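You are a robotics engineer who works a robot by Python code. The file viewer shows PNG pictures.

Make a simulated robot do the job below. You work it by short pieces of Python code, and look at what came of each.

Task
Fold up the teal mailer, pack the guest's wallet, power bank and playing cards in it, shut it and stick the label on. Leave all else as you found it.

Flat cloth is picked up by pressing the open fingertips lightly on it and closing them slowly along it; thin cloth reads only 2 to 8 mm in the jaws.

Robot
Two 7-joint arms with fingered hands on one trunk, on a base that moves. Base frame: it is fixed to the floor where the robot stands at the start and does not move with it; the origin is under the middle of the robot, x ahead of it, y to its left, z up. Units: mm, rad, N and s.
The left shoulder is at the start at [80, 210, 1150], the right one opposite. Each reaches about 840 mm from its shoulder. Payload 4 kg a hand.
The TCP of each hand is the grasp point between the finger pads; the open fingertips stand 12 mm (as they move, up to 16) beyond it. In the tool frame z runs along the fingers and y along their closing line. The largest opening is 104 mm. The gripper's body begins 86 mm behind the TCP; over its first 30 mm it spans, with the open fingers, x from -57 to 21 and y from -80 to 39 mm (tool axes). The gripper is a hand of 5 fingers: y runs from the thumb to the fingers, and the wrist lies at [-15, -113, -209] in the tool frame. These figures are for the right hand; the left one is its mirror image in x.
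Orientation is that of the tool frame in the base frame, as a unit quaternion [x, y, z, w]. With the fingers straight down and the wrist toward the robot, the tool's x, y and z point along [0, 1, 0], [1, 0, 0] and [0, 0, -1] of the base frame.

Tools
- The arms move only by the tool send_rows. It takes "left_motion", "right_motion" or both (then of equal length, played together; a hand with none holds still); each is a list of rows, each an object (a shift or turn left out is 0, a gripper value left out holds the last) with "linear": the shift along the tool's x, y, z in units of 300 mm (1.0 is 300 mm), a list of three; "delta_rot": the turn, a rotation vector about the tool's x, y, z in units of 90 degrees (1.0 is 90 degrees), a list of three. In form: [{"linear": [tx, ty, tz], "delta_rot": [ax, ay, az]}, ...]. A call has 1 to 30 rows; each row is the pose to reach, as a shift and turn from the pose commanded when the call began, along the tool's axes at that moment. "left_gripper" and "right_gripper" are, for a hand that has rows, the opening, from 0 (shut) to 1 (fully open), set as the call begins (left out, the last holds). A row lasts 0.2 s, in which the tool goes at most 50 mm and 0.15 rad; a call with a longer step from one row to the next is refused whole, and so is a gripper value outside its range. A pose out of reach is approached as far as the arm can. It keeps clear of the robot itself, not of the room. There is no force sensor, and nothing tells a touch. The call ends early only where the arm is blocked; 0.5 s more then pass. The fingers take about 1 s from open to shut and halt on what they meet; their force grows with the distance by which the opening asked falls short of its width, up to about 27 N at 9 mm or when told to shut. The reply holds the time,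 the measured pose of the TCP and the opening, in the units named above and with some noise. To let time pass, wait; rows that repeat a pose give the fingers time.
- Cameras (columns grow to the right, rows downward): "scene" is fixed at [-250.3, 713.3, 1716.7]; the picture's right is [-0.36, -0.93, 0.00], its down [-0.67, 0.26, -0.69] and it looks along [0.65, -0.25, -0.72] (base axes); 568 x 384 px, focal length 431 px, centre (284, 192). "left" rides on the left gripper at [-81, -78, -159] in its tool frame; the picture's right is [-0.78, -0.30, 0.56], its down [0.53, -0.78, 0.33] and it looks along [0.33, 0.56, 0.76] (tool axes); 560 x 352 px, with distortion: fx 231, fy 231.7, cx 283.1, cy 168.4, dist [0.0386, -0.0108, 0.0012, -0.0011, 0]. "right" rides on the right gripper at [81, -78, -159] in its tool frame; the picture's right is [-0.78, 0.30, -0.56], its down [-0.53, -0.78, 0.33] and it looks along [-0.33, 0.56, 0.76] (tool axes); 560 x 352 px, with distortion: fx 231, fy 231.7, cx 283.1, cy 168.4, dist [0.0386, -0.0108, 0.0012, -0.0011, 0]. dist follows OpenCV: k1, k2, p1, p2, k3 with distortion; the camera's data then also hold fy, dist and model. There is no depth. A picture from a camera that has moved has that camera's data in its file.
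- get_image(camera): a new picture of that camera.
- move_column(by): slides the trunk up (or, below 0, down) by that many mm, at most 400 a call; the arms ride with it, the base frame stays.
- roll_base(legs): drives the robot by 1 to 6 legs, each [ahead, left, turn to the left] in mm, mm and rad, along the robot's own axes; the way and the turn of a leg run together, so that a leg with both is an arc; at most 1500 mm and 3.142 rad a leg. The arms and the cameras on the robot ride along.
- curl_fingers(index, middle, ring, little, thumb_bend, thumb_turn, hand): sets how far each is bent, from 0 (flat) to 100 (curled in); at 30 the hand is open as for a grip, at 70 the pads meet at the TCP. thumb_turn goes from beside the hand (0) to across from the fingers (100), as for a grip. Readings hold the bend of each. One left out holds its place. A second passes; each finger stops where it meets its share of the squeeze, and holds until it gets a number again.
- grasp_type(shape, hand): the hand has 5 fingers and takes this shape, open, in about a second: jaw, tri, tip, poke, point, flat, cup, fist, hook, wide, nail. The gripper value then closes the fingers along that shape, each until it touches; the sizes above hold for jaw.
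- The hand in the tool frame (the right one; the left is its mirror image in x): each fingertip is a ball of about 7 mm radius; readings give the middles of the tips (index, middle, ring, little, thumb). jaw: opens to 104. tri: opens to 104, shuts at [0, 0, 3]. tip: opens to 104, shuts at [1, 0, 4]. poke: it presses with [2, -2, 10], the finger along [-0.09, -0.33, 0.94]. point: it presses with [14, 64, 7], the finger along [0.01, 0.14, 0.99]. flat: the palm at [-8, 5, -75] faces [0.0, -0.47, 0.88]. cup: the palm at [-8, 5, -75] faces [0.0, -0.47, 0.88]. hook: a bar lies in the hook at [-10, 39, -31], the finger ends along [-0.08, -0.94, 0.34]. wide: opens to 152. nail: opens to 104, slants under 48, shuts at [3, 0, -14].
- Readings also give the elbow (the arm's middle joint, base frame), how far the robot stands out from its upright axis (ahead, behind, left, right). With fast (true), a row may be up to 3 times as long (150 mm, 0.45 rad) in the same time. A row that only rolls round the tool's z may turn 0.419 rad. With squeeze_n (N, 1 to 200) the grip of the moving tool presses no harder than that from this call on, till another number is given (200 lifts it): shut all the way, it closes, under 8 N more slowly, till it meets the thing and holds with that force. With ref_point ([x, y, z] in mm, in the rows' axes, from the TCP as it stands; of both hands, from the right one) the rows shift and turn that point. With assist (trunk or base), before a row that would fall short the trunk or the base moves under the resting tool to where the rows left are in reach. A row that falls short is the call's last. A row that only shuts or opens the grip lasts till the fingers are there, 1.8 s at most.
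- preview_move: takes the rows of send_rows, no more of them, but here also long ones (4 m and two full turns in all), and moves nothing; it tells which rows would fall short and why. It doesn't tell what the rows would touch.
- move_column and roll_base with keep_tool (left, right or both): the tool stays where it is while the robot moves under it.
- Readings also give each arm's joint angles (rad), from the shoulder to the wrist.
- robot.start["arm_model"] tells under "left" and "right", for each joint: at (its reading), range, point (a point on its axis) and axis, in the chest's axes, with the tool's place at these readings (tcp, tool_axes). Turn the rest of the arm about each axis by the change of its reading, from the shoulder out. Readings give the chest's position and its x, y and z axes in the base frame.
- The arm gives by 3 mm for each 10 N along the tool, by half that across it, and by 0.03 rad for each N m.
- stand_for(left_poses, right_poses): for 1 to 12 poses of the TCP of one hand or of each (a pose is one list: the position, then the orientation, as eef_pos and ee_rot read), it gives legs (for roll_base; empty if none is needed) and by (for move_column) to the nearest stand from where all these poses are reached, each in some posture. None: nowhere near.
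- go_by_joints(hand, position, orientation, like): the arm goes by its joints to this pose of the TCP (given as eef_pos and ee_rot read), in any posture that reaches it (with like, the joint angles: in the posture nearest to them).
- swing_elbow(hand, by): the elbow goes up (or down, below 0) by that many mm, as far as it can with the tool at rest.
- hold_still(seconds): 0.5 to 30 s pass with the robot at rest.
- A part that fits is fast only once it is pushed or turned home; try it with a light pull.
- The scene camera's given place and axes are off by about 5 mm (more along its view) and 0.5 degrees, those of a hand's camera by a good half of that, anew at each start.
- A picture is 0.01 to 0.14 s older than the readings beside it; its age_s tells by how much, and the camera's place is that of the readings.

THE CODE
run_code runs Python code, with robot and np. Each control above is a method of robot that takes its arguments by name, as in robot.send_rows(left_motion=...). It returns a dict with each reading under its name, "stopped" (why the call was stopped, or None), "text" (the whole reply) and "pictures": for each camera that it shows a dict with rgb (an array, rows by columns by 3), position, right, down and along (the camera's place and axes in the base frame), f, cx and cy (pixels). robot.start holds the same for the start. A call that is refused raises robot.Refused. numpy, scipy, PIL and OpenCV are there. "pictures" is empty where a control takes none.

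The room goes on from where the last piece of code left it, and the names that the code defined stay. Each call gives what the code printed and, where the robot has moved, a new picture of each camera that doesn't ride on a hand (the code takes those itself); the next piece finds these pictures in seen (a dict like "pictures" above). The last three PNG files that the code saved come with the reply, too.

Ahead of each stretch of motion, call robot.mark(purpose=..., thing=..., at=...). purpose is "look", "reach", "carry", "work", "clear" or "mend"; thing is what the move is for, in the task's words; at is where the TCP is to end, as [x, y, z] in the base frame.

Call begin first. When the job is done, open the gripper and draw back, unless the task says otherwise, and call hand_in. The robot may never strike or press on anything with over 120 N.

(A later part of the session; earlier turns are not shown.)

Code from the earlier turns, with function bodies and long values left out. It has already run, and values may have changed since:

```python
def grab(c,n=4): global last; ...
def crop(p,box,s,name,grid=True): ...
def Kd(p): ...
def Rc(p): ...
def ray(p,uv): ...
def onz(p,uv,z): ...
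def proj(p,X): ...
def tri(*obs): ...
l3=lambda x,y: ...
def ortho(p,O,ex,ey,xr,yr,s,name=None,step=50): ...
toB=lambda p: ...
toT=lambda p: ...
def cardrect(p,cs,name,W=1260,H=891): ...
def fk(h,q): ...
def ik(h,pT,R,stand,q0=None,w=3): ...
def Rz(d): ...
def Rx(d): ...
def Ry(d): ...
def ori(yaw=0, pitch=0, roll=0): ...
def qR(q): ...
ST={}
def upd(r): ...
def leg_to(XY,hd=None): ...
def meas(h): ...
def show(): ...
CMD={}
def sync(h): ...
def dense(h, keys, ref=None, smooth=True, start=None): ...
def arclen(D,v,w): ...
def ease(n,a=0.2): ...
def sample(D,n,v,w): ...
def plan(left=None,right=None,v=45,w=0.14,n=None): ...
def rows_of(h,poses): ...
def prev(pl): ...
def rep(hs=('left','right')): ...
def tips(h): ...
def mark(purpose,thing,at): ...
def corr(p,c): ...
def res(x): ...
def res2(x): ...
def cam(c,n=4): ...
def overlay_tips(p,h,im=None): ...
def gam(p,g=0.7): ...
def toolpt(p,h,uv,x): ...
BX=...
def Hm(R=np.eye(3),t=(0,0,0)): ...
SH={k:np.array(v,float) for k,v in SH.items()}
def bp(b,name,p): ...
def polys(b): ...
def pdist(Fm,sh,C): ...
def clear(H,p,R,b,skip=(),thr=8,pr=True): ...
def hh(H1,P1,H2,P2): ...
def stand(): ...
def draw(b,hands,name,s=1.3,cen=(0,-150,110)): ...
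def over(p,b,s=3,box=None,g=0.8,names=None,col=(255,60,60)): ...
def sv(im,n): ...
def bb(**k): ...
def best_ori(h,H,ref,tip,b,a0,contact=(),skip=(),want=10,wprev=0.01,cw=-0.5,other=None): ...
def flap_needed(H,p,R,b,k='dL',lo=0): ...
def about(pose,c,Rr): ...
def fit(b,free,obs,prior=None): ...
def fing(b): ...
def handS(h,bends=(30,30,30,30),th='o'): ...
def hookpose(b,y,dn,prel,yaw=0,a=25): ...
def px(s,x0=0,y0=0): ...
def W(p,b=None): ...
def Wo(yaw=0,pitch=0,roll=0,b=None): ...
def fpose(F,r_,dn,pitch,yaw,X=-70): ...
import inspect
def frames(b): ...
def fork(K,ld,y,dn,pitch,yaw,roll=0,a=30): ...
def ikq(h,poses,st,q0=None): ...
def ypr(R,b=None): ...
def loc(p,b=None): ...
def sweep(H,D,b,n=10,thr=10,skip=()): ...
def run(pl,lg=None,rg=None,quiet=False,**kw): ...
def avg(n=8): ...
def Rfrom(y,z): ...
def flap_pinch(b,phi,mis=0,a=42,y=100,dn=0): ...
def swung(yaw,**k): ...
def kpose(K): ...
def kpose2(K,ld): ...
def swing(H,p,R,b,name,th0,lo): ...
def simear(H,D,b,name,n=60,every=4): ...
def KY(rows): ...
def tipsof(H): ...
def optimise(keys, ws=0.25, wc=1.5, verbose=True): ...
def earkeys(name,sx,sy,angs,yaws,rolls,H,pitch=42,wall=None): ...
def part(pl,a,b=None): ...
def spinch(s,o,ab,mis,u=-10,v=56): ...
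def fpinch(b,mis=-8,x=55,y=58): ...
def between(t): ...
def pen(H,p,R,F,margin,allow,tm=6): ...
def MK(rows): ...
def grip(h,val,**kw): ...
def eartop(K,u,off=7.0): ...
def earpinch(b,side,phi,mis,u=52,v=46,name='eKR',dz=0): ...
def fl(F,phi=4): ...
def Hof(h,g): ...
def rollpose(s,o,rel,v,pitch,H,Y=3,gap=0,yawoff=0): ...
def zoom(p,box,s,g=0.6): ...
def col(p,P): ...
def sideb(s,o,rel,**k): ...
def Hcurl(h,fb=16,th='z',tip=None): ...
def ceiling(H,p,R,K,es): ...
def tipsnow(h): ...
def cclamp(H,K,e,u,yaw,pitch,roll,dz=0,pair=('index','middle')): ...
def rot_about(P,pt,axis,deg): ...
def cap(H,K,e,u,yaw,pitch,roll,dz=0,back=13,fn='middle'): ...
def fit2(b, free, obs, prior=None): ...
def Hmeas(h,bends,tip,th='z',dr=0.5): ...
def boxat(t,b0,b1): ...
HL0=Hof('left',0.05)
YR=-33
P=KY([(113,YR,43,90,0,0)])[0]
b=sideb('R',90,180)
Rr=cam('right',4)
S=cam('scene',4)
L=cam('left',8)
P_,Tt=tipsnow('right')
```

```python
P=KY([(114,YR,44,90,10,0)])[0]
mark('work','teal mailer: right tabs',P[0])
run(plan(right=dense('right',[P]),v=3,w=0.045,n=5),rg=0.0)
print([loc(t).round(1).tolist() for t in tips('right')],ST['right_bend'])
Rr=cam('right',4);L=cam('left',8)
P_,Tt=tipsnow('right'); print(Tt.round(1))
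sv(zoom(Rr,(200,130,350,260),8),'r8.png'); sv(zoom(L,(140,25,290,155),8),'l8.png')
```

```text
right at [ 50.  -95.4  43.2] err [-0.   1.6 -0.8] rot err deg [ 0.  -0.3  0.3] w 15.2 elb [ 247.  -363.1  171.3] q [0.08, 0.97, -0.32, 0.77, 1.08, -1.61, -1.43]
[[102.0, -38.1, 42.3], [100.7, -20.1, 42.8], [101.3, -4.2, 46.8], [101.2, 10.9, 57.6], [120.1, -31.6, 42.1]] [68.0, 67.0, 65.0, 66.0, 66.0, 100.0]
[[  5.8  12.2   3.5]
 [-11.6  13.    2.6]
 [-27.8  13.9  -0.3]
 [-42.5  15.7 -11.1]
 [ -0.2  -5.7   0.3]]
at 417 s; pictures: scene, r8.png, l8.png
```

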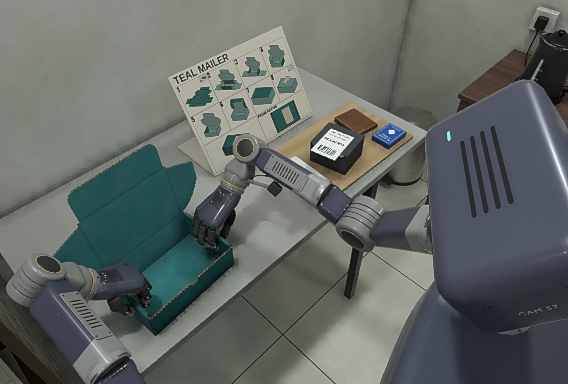

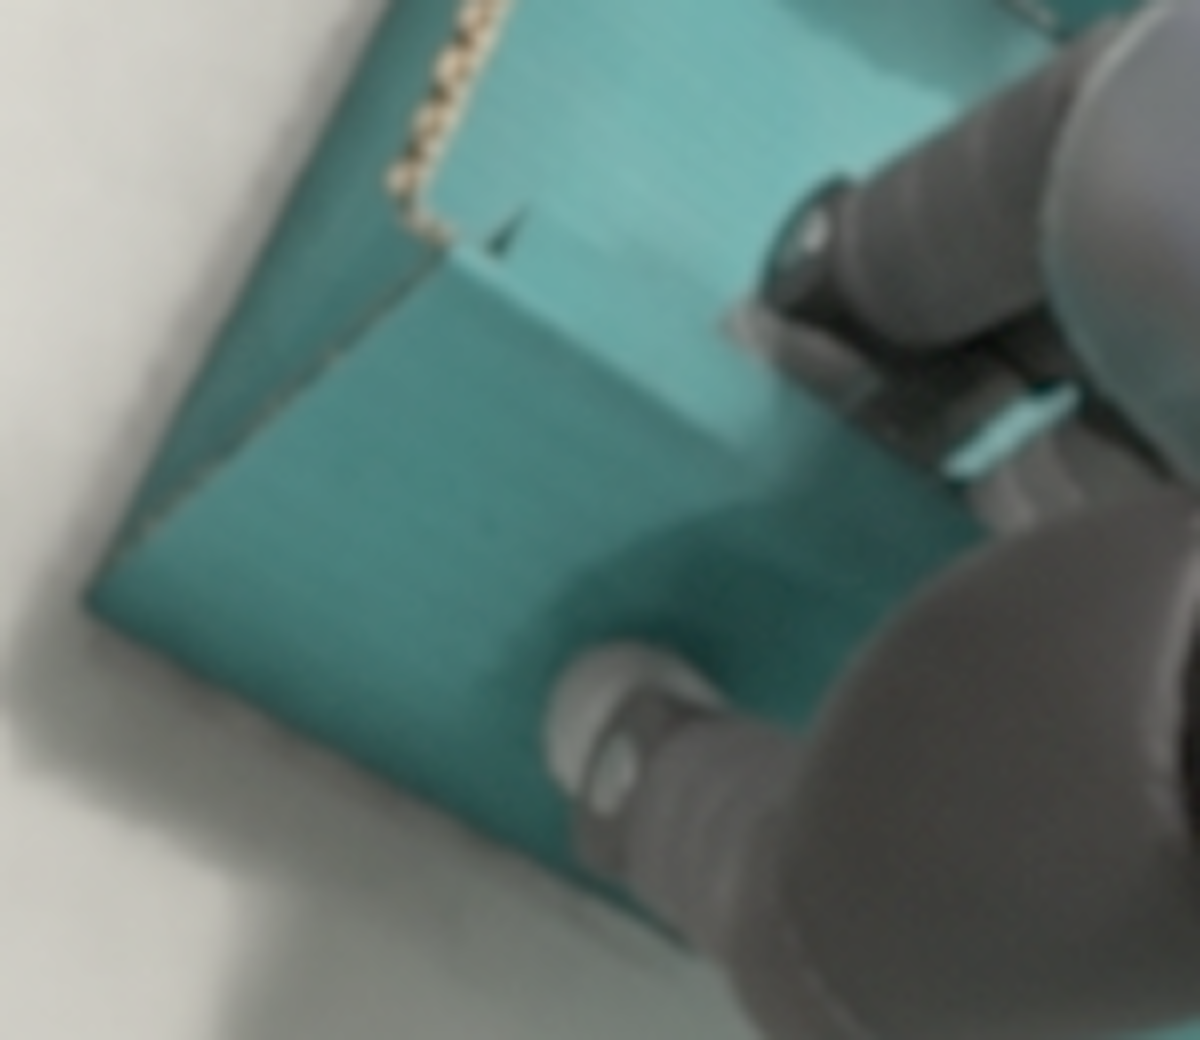

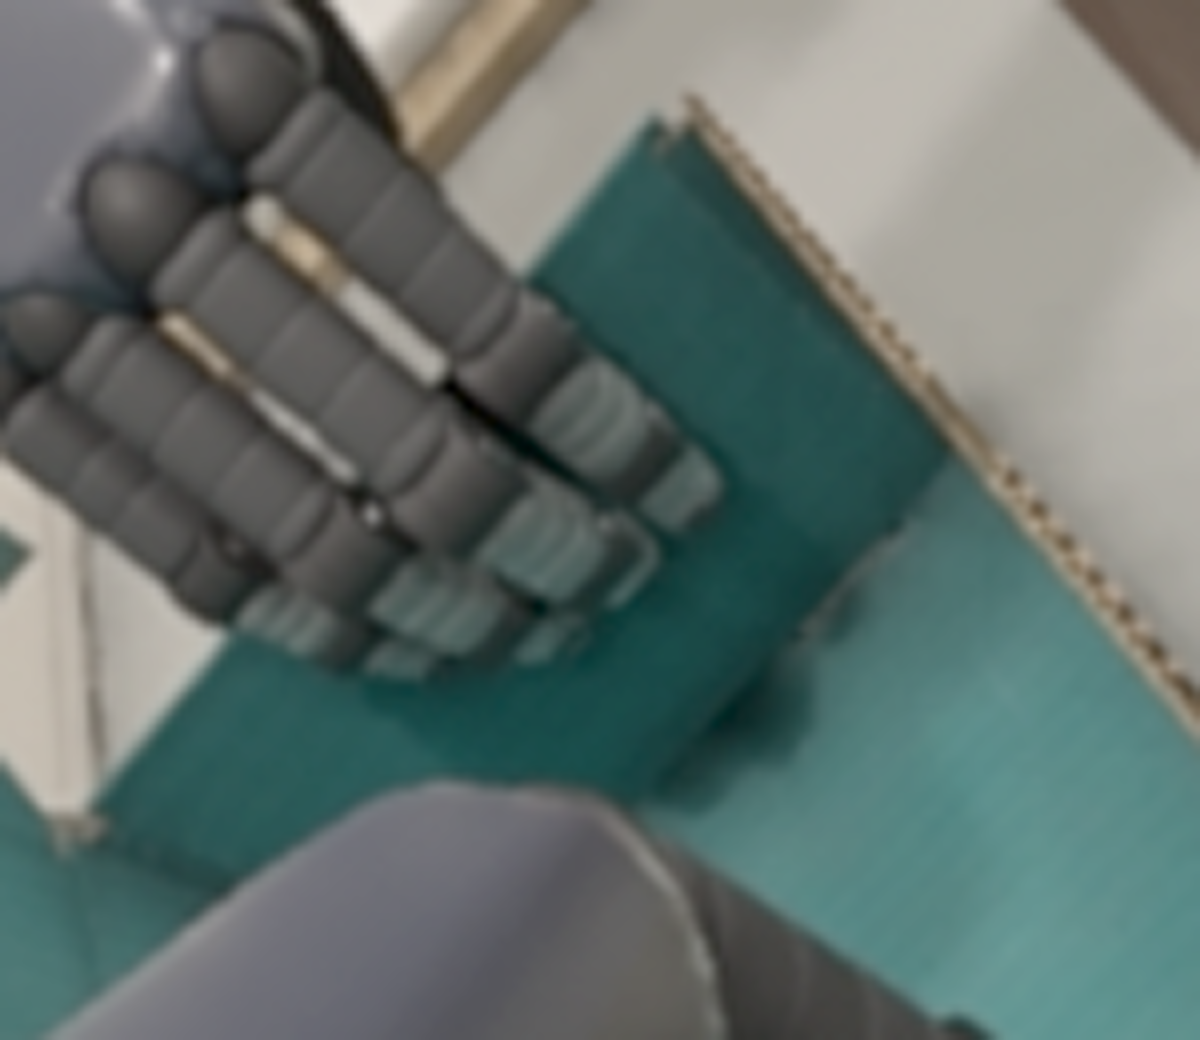

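```python
pl_,Rl_=CMD['left']; pr_,Rr_=CMD['right']
PL=(pl_+[0,0,-2.5],Rl_@Rx(-12)); PR=(pr_+[0,0,-3],Wo(90,-7,0))
print(ypr(PL[1],BX),ypr(PR[1],BX))
mark('work','teal mailer: tabs',PR[0])
pl=plan(left=dense('left',[PL]),right=dense('right',[PR]),v=3,w=0.07)
prev(pl); run(pl)
print([loc(t).round(1).tolist() for t in tips('right')],[loc(t).round(1).tolist() for t in tips('left')])
Rr=cam('right',8);L=cam('left',8);S=cam('scene',8)
sv(zoom(Rr,(240,0,440,190),6,0.5),'r8.png'); sv(zoom(L,(120,0,320,190),6,0.5),'l8.png'); sv(zoom(S,(110,200,250,340),8,0.6),'s8.png')
```

```text
[-99.8  12.    0. ] [90. -7.  0.]
preview 5 rows: every row is in reach
left fingertips at the last pose, as now bent (base frame): [[280.0, 827.0, 892.0], [295.0, 835.0, 893.0], [309.0, 844.0, 896.0], [323.0, 849.0, 907.0], [279.0, 847.0, 889.0]]
right fingertips at the last pose, as now bent (base frame): [[381.0, 643.0, 877.0], [395.0, 652.0, 878.0], [408.0, 661.0, 881.0], [421.0, 670.0, 892.0], [394.0, 630.0, 883.0]]
left at [-183.4 -111.6   54.5] err [-1.2  1.8  3.7] rot err deg [ 0.4 -0.1  0.1] w 7.2 elb [-287.5 -377.4  179.8] q [0.37, 0.99, -0.31, 0.74, 1.12, -1.84, -1.65]
right at [ 49.1 -95.2  44.2] err [-0.9  1.8  3.2] rot err deg [ 0.4  0.4 -0.1] w 14.2 elb [ 233.2 -350.1  186.6] q [0.02, 1.02, -0.44, 0.82, 0.9, -1.62, -1.26]
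[[102.7, -37.0, 41.6], [100.9, -19.8, 42.0], [101.0, -4.5, 43.8], [98.3, 10.5, 55.8], [120.2, -31.3, 43.6]] [[-110.4, -38.8, 52.9], [-110.2, -19.6, 54.4], [-109.7, -4.1, 58.3], [-108.0, 10.8, 69.1], [-128.4, -27.6, 50.8]]
at 419 s; pictures: scene, r8.png, l8.png, s8.png
```

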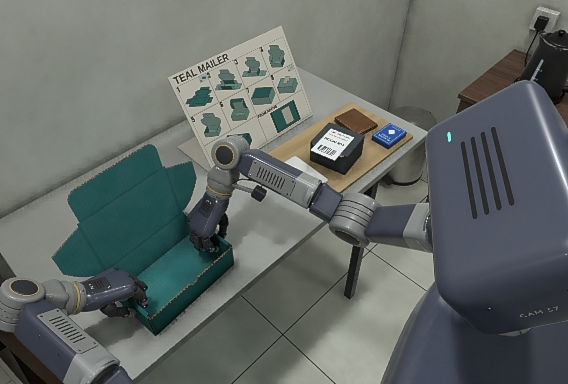

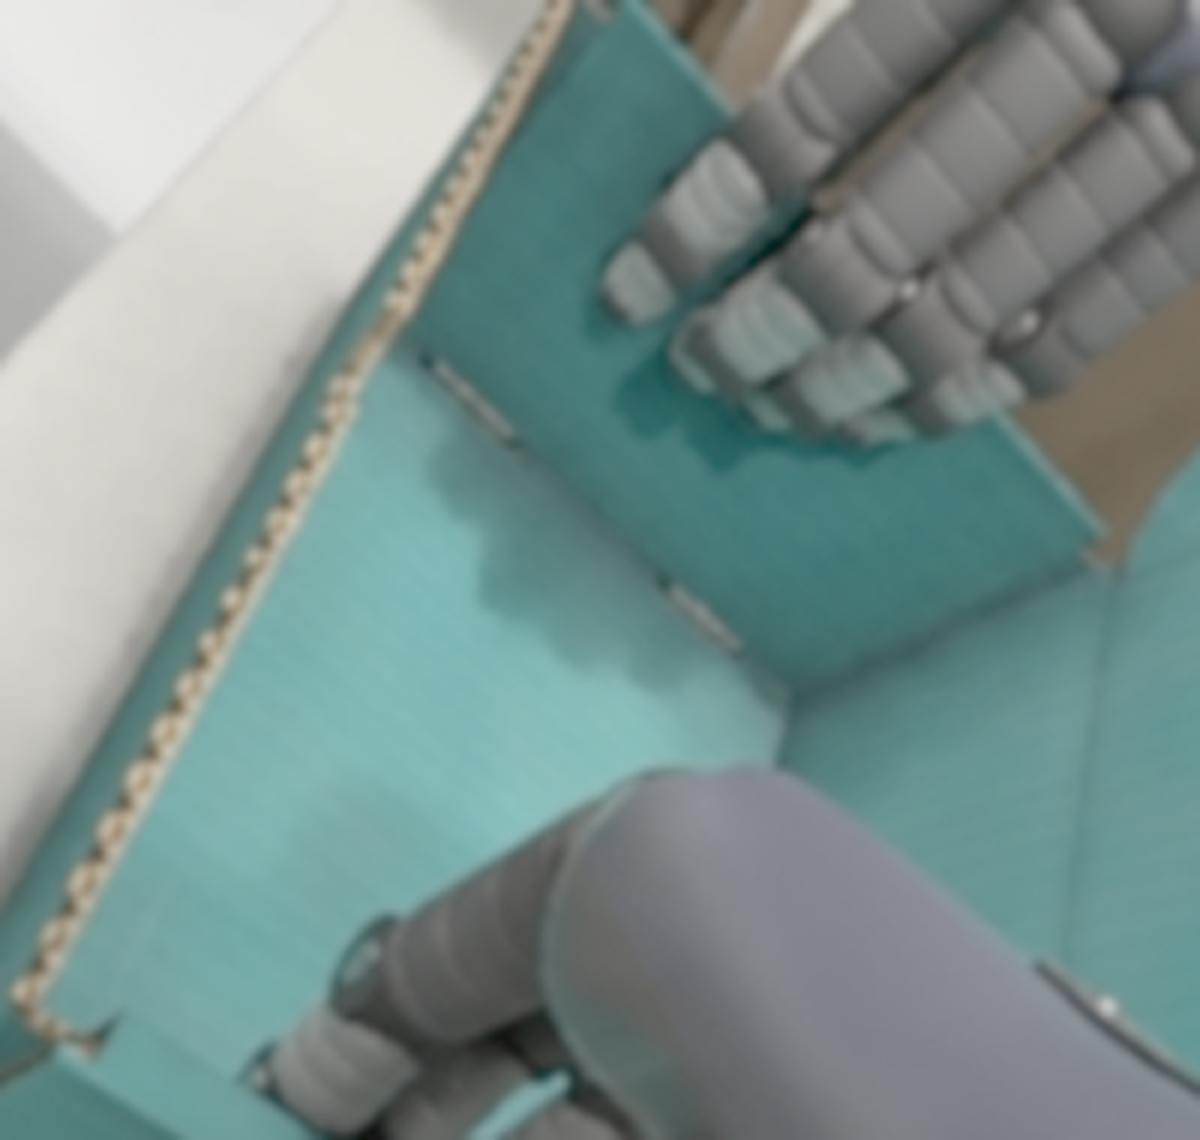

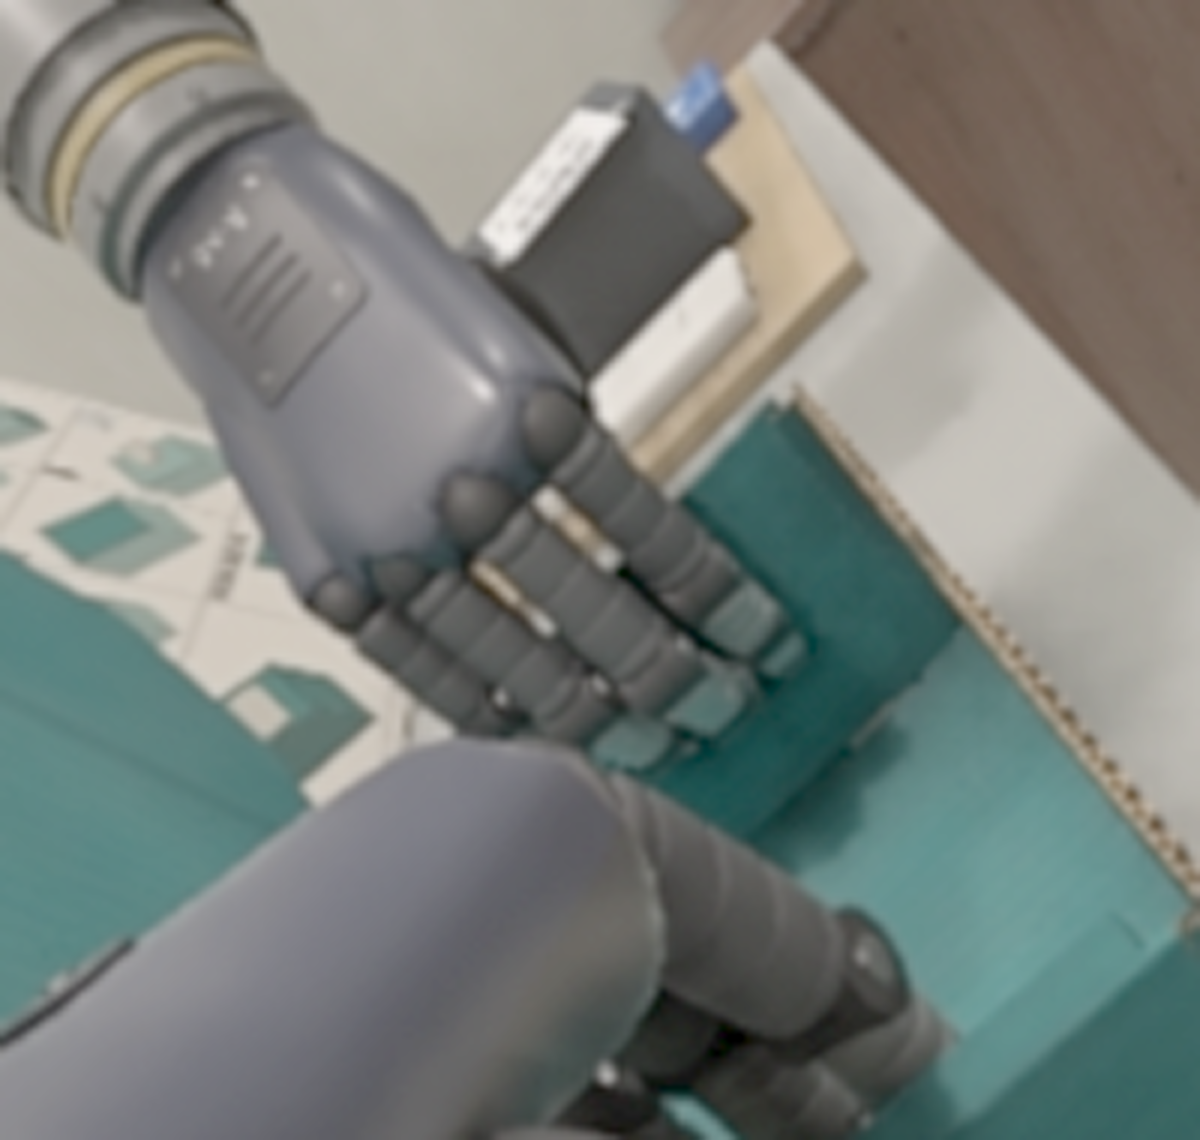

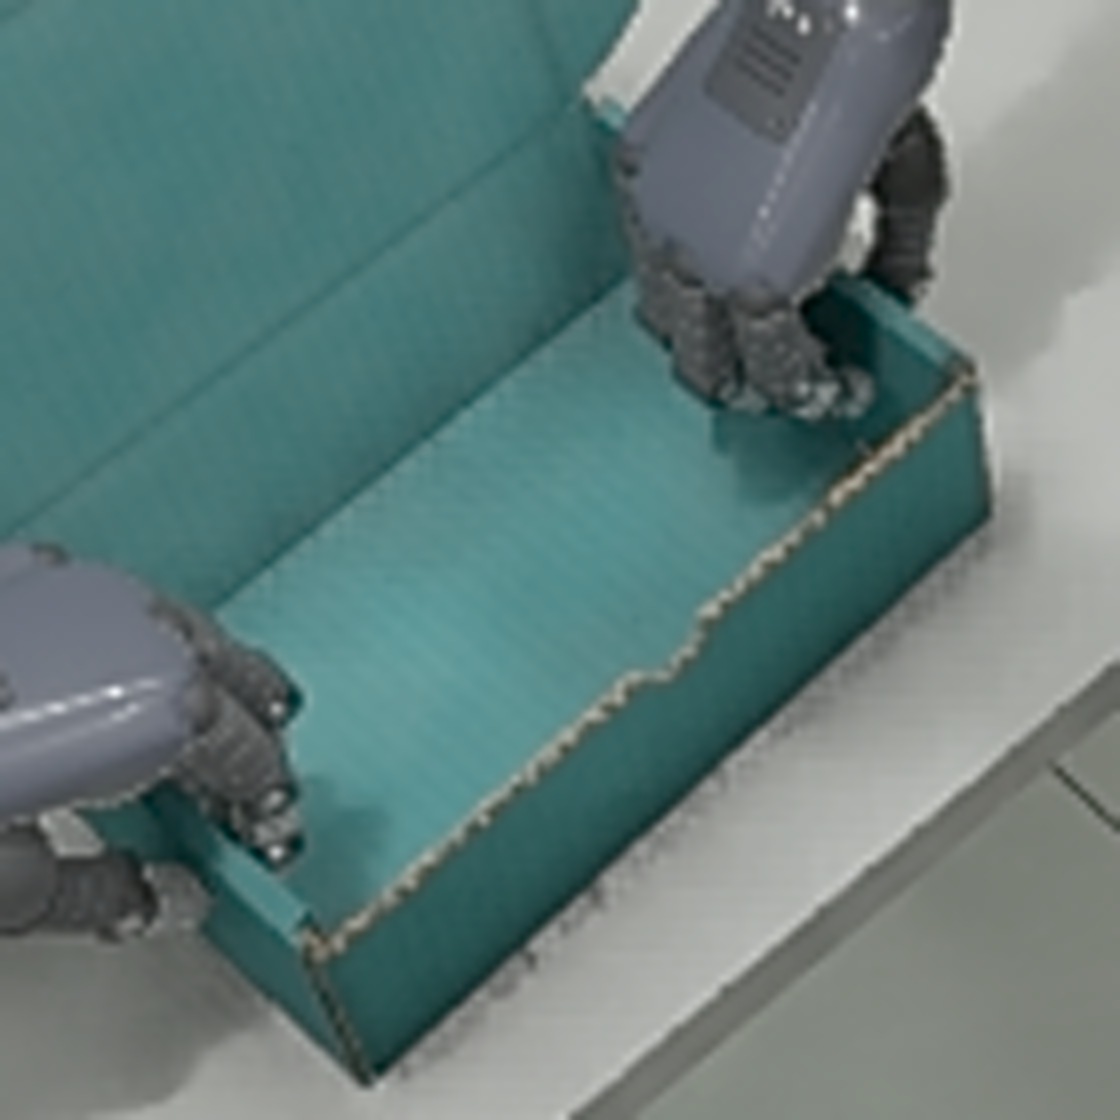

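```python
PL=(CMD['left'][0]+[3,0,0],Wo(-97,-8,0)); print(ypr(PL[1],BX),clear(HL0,*CMD['left'],BX,skip=tuple(SH),thr=60))
mark('work','teal mailer: left tabs',PL[0])
pl=plan(left=dense('left',[PL]),v=3,w=0.09)
run(pl)
print([loc(t).round(1).tolist() for t in tips('right')],[loc(t).round(1).tolist() for t in tips('left')])
Rr=cam('right',8);L=cam('left',8);S=cam('scene',8)
sv(zoom(Rr,(240,0,440,190),6,0.5),'r8.png'); sv(zoom(L,(120,0,320,190),6,0.5),'l8.png'); sv(over(S,b,4,(30,100,330,384)),'s4.png')
```

```text
[-97.  -8.   0.] table:37(thumb3) shelf:-18(wrist)
left at [-180.8 -112.7   54.3] err [-1.6  0.7  3.5] rot err deg [0.1 0.  0. ] w 7.0 elb [-283.7 -379.2  174.5] q [0.32, 0.97, -0.44, 0.96, 0.9, -1.82, -1.43]
[[102.7, -37.1, 41.0], [101.0, -19.7, 41.9], [101.4, -4.0, 45.1], [98.4, 10.6, 55.7], [120.3, -31.2, 43.5]] [[-111.3, -38.8, 50.7], [-109.1, -20.7, 52.4], [-109.7, -3.8, 56.5], [-102.8, 9.5, 66.1], [-128.3, -29.4, 53.7]]
at 420 s; pictures: scene, r8.png, l8.png, s4.png
```

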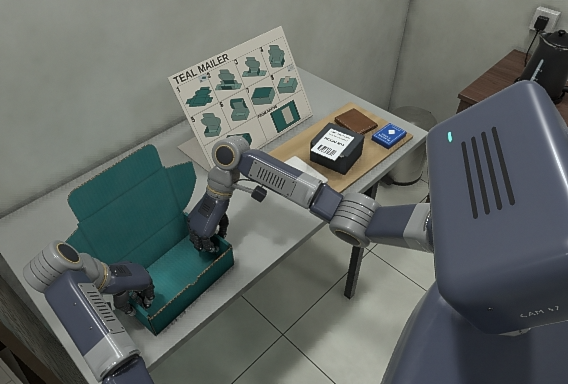

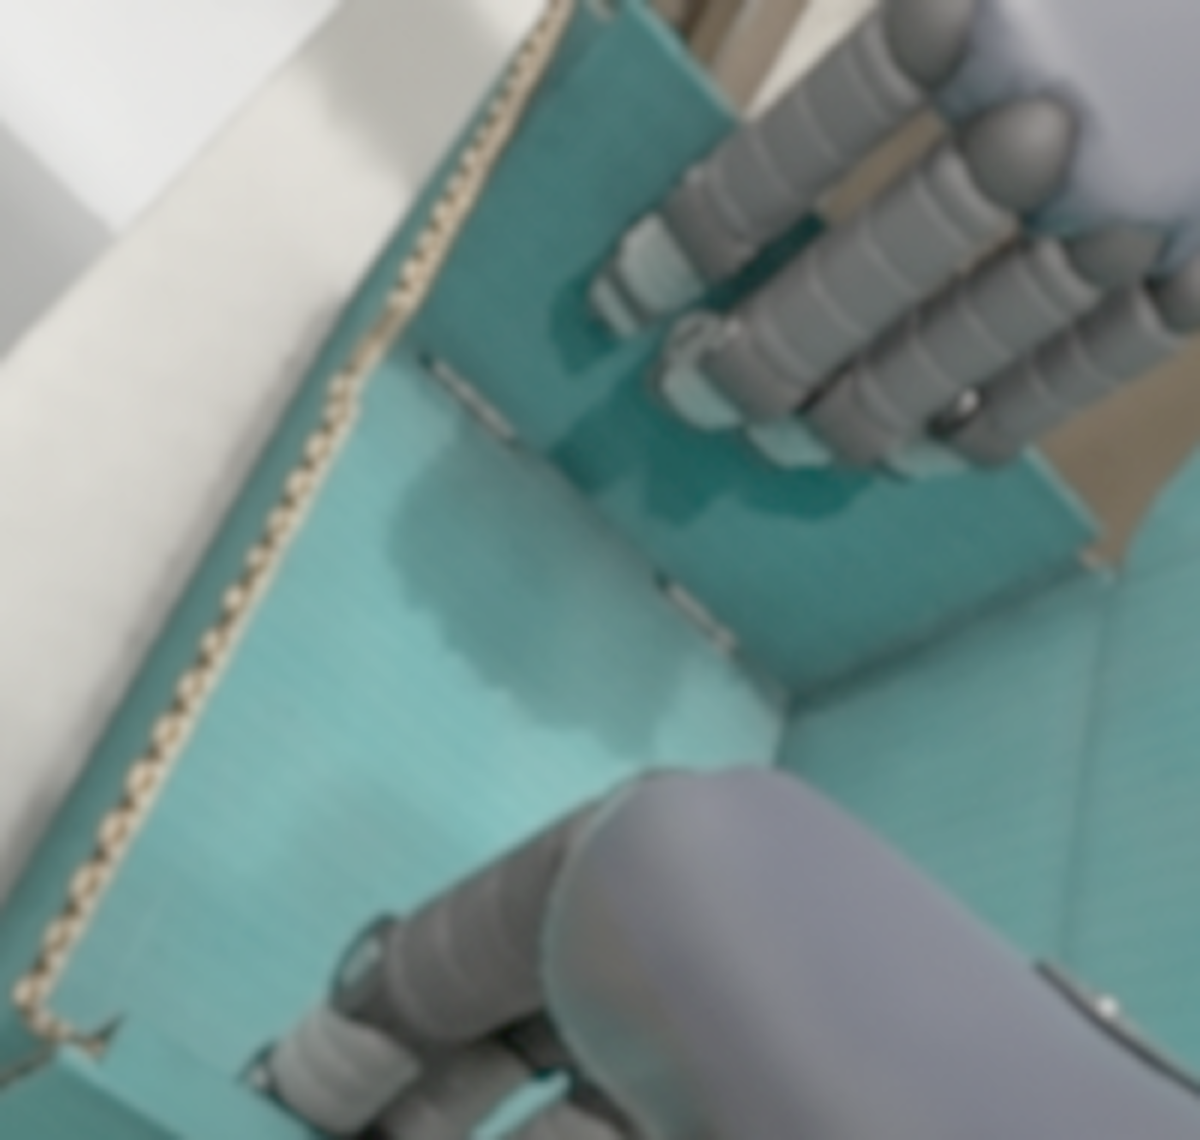

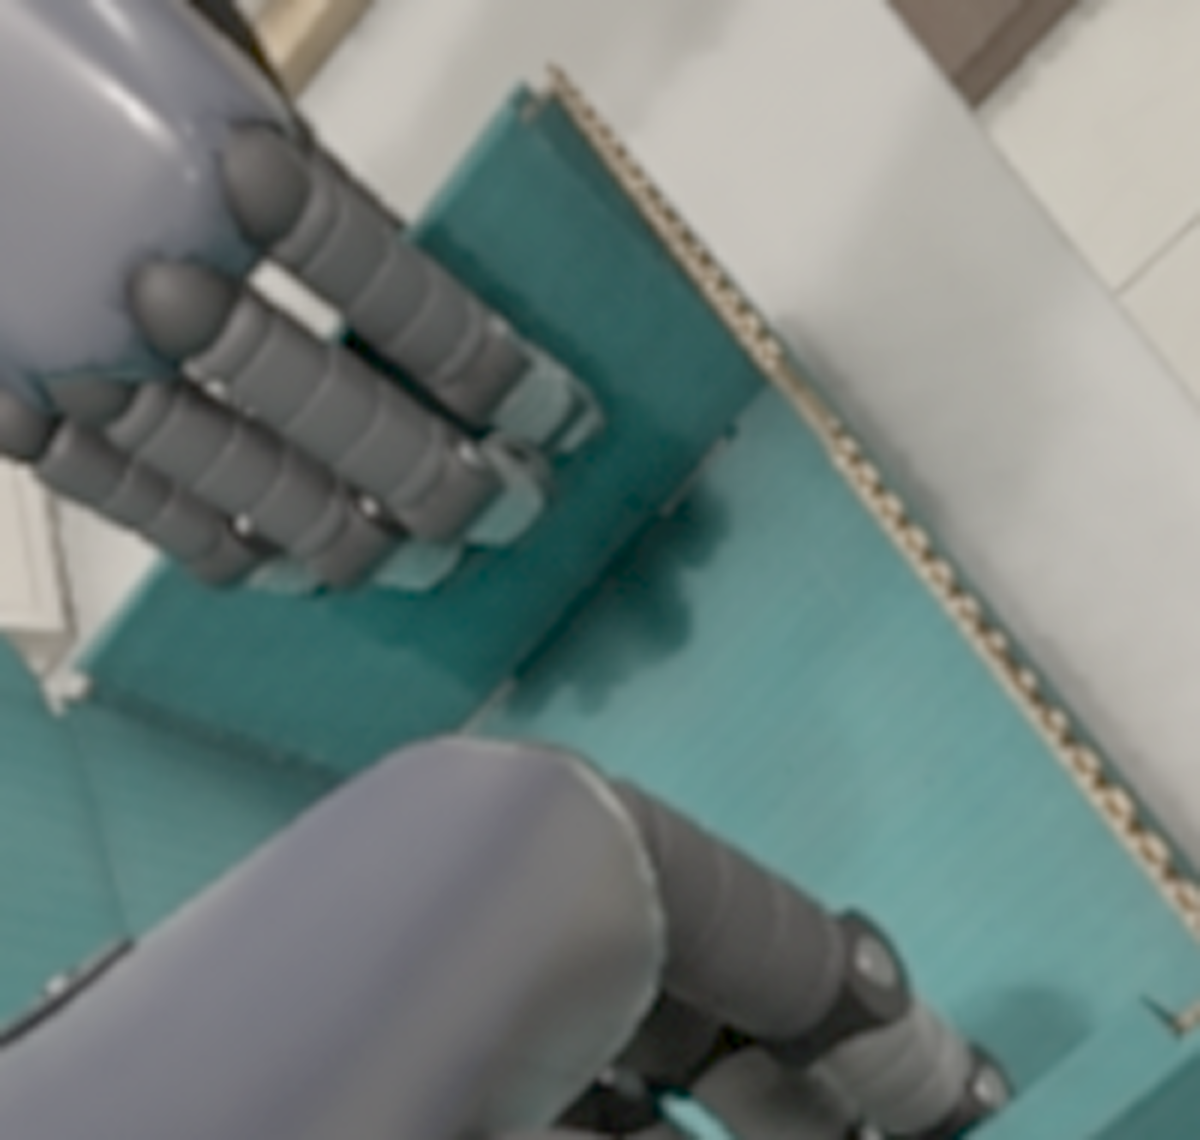

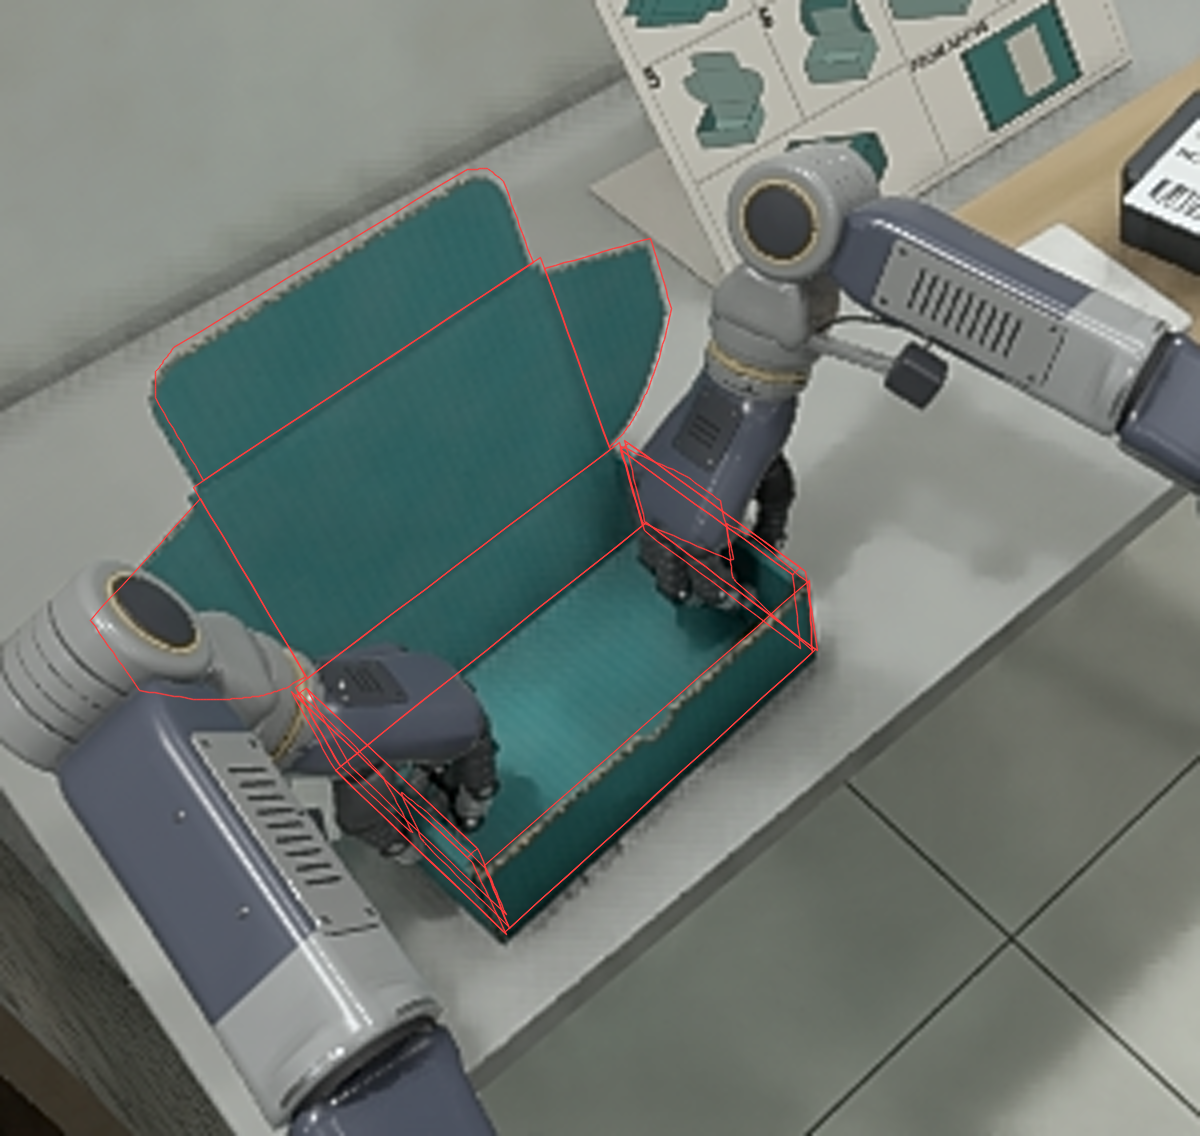

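```python
S=cam('scene','s'); L=cam('left','l'); R=cam('right','r')
print(BX)
import inspect
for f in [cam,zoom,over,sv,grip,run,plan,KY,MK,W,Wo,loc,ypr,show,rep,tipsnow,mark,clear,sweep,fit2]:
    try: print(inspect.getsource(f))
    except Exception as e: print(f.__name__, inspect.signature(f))
```

```text
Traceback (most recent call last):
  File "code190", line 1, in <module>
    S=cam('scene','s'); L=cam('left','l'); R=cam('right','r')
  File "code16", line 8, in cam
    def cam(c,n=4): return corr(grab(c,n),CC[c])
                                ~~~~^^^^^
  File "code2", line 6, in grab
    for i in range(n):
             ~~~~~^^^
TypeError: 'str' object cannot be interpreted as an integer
at 420 s; pictures: none, as the robot has not moved
```

```python
S=cam('scene'); L=cam('left'); R=cam('right')
print(BX)
import inspect
names='cam zoom gam ortho ray onz proj tri over sv px fit fit2 bb frames bp polys W Wo loc ypr ori Rx Rfrom KY MK rot_about boxat upd meas tips tipsnow show rep sync dense plan sample ease part prev run grip mark leg_to stand ik ikq Hof handS Hmeas tipsof clear sweep hh draw optimise sideb rollpose earpinch spinch fpinch toB toT'.split()
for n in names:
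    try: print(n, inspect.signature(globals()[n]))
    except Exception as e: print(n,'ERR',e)
print(SH)
```

```text
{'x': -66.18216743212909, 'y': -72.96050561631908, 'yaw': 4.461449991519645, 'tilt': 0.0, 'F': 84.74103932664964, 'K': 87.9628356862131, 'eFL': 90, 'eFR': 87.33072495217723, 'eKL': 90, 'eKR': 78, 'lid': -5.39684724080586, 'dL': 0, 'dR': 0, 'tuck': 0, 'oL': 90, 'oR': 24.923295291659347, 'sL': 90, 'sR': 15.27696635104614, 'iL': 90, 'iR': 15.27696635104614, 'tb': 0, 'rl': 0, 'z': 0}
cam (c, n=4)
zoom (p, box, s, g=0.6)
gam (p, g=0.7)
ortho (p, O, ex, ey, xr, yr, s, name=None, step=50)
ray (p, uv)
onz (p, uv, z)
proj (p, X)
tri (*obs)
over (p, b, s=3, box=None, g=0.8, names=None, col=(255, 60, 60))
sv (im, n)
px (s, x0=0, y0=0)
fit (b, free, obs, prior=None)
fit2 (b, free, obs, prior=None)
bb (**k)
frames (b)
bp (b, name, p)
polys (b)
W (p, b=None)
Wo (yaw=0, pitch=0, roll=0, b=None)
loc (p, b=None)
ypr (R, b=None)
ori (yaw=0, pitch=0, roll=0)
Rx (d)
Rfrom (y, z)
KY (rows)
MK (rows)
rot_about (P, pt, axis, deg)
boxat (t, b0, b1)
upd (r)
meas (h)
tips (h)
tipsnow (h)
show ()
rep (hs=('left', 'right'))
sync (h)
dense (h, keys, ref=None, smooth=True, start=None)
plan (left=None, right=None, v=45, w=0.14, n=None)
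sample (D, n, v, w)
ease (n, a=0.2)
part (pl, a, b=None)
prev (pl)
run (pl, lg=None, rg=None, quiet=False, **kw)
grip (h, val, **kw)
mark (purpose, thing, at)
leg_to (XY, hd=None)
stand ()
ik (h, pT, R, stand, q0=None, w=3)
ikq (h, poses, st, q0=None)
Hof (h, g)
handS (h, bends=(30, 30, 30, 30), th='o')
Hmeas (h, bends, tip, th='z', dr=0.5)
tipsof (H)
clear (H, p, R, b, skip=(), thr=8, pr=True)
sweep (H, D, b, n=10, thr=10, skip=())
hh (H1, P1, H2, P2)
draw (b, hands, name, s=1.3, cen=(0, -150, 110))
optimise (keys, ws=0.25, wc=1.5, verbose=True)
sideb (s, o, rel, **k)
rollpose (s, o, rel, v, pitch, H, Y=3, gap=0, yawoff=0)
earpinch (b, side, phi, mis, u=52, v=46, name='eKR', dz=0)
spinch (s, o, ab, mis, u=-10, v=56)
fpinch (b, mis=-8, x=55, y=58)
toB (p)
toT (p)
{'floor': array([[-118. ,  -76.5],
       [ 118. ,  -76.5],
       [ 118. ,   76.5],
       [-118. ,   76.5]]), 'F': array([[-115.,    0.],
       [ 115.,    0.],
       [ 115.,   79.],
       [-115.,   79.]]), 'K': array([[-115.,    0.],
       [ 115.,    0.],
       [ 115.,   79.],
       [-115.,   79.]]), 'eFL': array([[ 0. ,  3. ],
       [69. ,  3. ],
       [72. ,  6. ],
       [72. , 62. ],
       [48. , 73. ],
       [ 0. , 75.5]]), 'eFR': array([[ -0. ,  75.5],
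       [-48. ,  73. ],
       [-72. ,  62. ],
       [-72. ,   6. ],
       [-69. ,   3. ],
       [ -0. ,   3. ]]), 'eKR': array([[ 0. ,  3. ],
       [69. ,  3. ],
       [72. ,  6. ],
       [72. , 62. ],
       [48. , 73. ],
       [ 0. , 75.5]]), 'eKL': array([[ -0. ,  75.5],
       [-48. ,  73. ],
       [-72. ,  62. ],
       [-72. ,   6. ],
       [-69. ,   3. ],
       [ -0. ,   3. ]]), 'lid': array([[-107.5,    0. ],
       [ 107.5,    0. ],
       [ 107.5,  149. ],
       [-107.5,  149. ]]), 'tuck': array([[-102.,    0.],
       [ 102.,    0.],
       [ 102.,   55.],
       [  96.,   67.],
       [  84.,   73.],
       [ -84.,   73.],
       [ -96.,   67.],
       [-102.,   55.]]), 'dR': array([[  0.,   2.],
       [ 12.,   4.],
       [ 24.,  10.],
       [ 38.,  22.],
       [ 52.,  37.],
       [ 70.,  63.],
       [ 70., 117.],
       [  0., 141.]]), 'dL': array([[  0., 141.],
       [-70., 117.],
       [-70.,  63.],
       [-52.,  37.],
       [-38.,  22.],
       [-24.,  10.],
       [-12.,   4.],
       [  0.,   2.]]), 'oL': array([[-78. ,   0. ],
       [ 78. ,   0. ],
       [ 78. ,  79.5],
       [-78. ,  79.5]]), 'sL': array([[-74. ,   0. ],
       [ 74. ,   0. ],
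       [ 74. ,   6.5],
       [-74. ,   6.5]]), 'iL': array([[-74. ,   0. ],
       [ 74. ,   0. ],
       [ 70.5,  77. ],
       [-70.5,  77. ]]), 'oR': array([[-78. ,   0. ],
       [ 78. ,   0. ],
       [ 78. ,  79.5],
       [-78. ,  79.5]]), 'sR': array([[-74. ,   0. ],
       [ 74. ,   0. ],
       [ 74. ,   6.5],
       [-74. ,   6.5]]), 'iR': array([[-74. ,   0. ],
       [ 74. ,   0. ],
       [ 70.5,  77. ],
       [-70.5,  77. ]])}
at 420 s; pictures: none, as the robot has not moved
```

```python
BX.update(eFR=90,eKR=90,oR=90,sR=90,iR=90,x=-69,y=-76)
sv(over(S,BX,4,(60,100,360,384)),'s4')
sv(over(L,BX,2),'l2'); sv(over(R,BX,2),'r2')
rep()
```

```text
Traceback (most recent call last):
  File "code192", line 2, in <module>
    sv(over(S,BX,4,(60,100,360,384)),'s4')
    ~~^^^^^^^^^^^^^^^^^^^^^^^^^^^^^^^^^^^^
  File "code31", line 89, in sv
    def sv(im,n): Image.fromarray(im).save(n)
                  ~~~~~~~~~~~~~~~~~~~~~~~~^^^
ValueError: unknown file extension:
at 420 s; pictures: none, as the robot has not moved
```

```python
sv(over(S,BX,4,(60,100,360,384)),'s4.png')
sv(over(L,BX,2),'l2.png'); sv(over(R,BX,2),'r2.png')
rep()
```

```text
left at [-180.8 -112.7   54.3] err [-1.6  0.7  3.5] rot err deg [0.1 0.  0. ] w 7.0 elb [-283.7 -379.2  174.5] q [0.32, 0.97, -0.44, 0.96, 0.9, -1.82, -1.43]
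right at [ 49.2 -95.1  44.1] err [-0.9  1.8  3.1] rot err deg [ 0.4  0.4 -0.1] w 14.3 elb [ 233.2 -350.1  186.6] q [0.02, 1.02, -0.44, 0.82, 0.9, -1.62, -1.26]
at 420 s; pictures: s4.png, l2.png, r2.png
```

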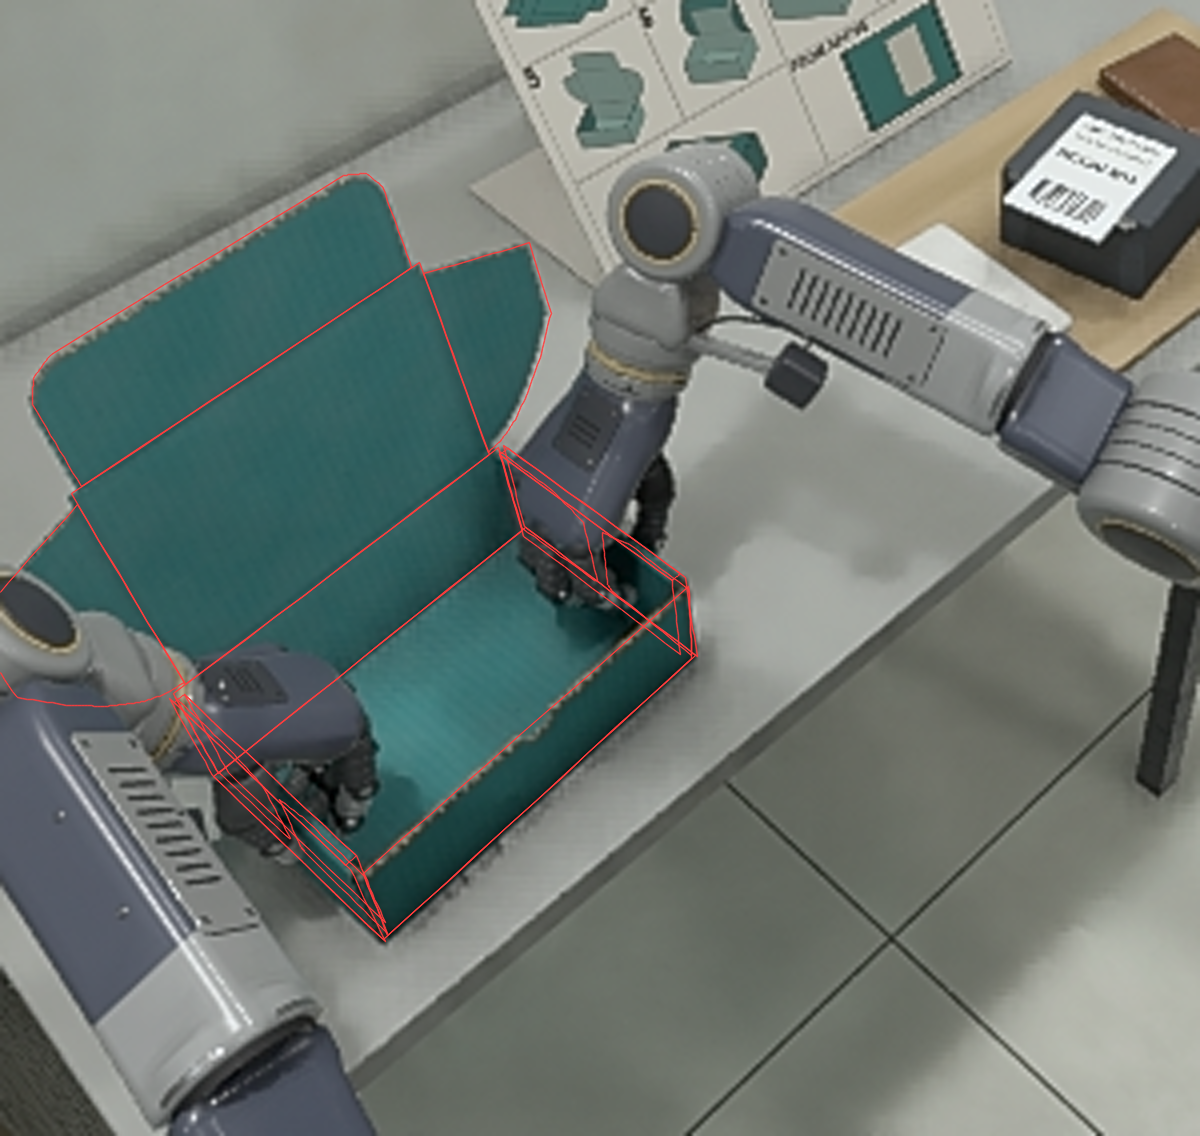

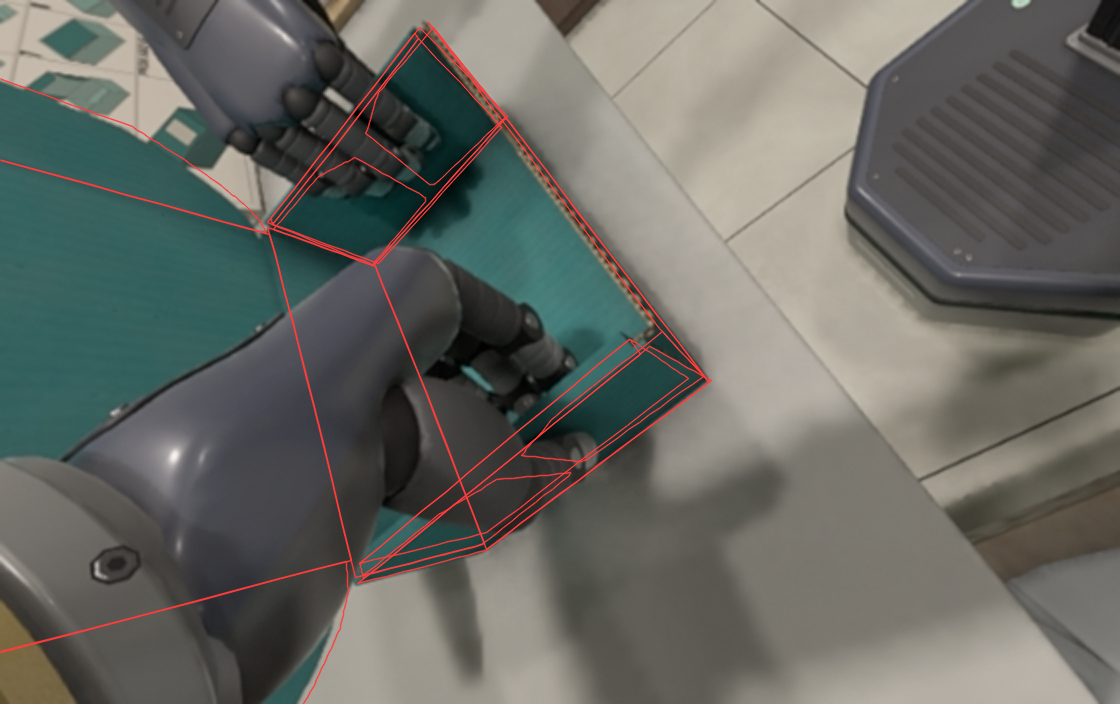

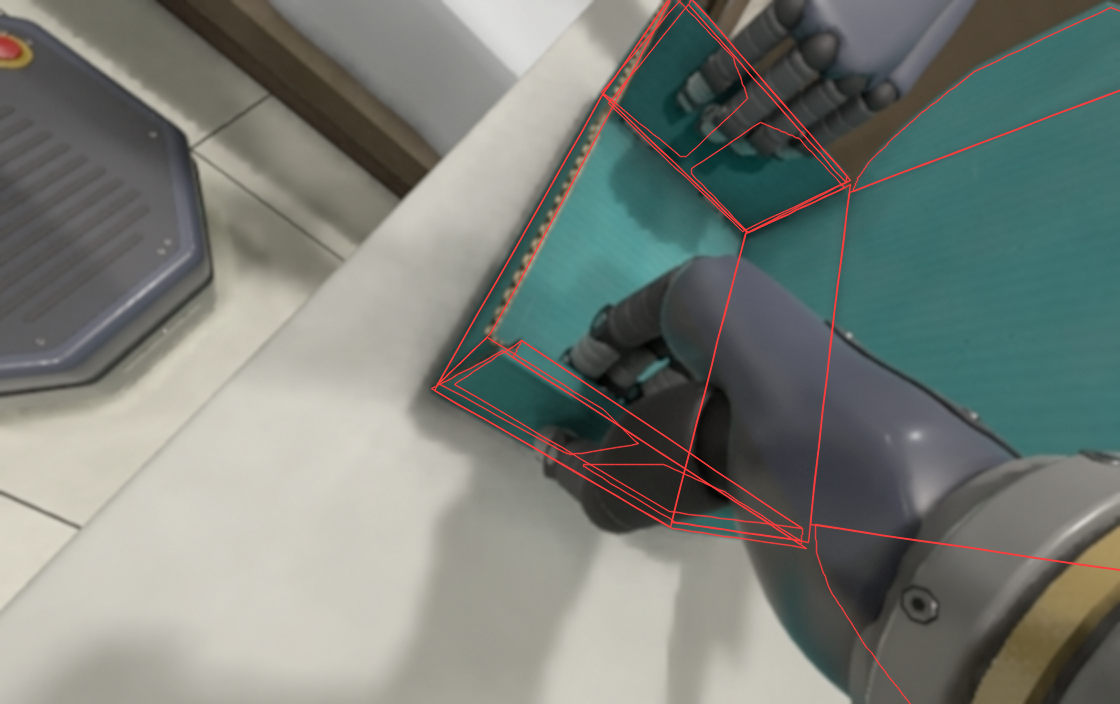

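```python
L=cam('left',8); R=cam('right',8)
La,Ra=L,R
sv(zoom(L,(120,0,280,150),7,0.5),'lz.png'); sv(zoom(R,(290,0,450,150),7,0.5),'rz.png')
```

```text
at 420 s; pictures: lz.png, rz.png
```

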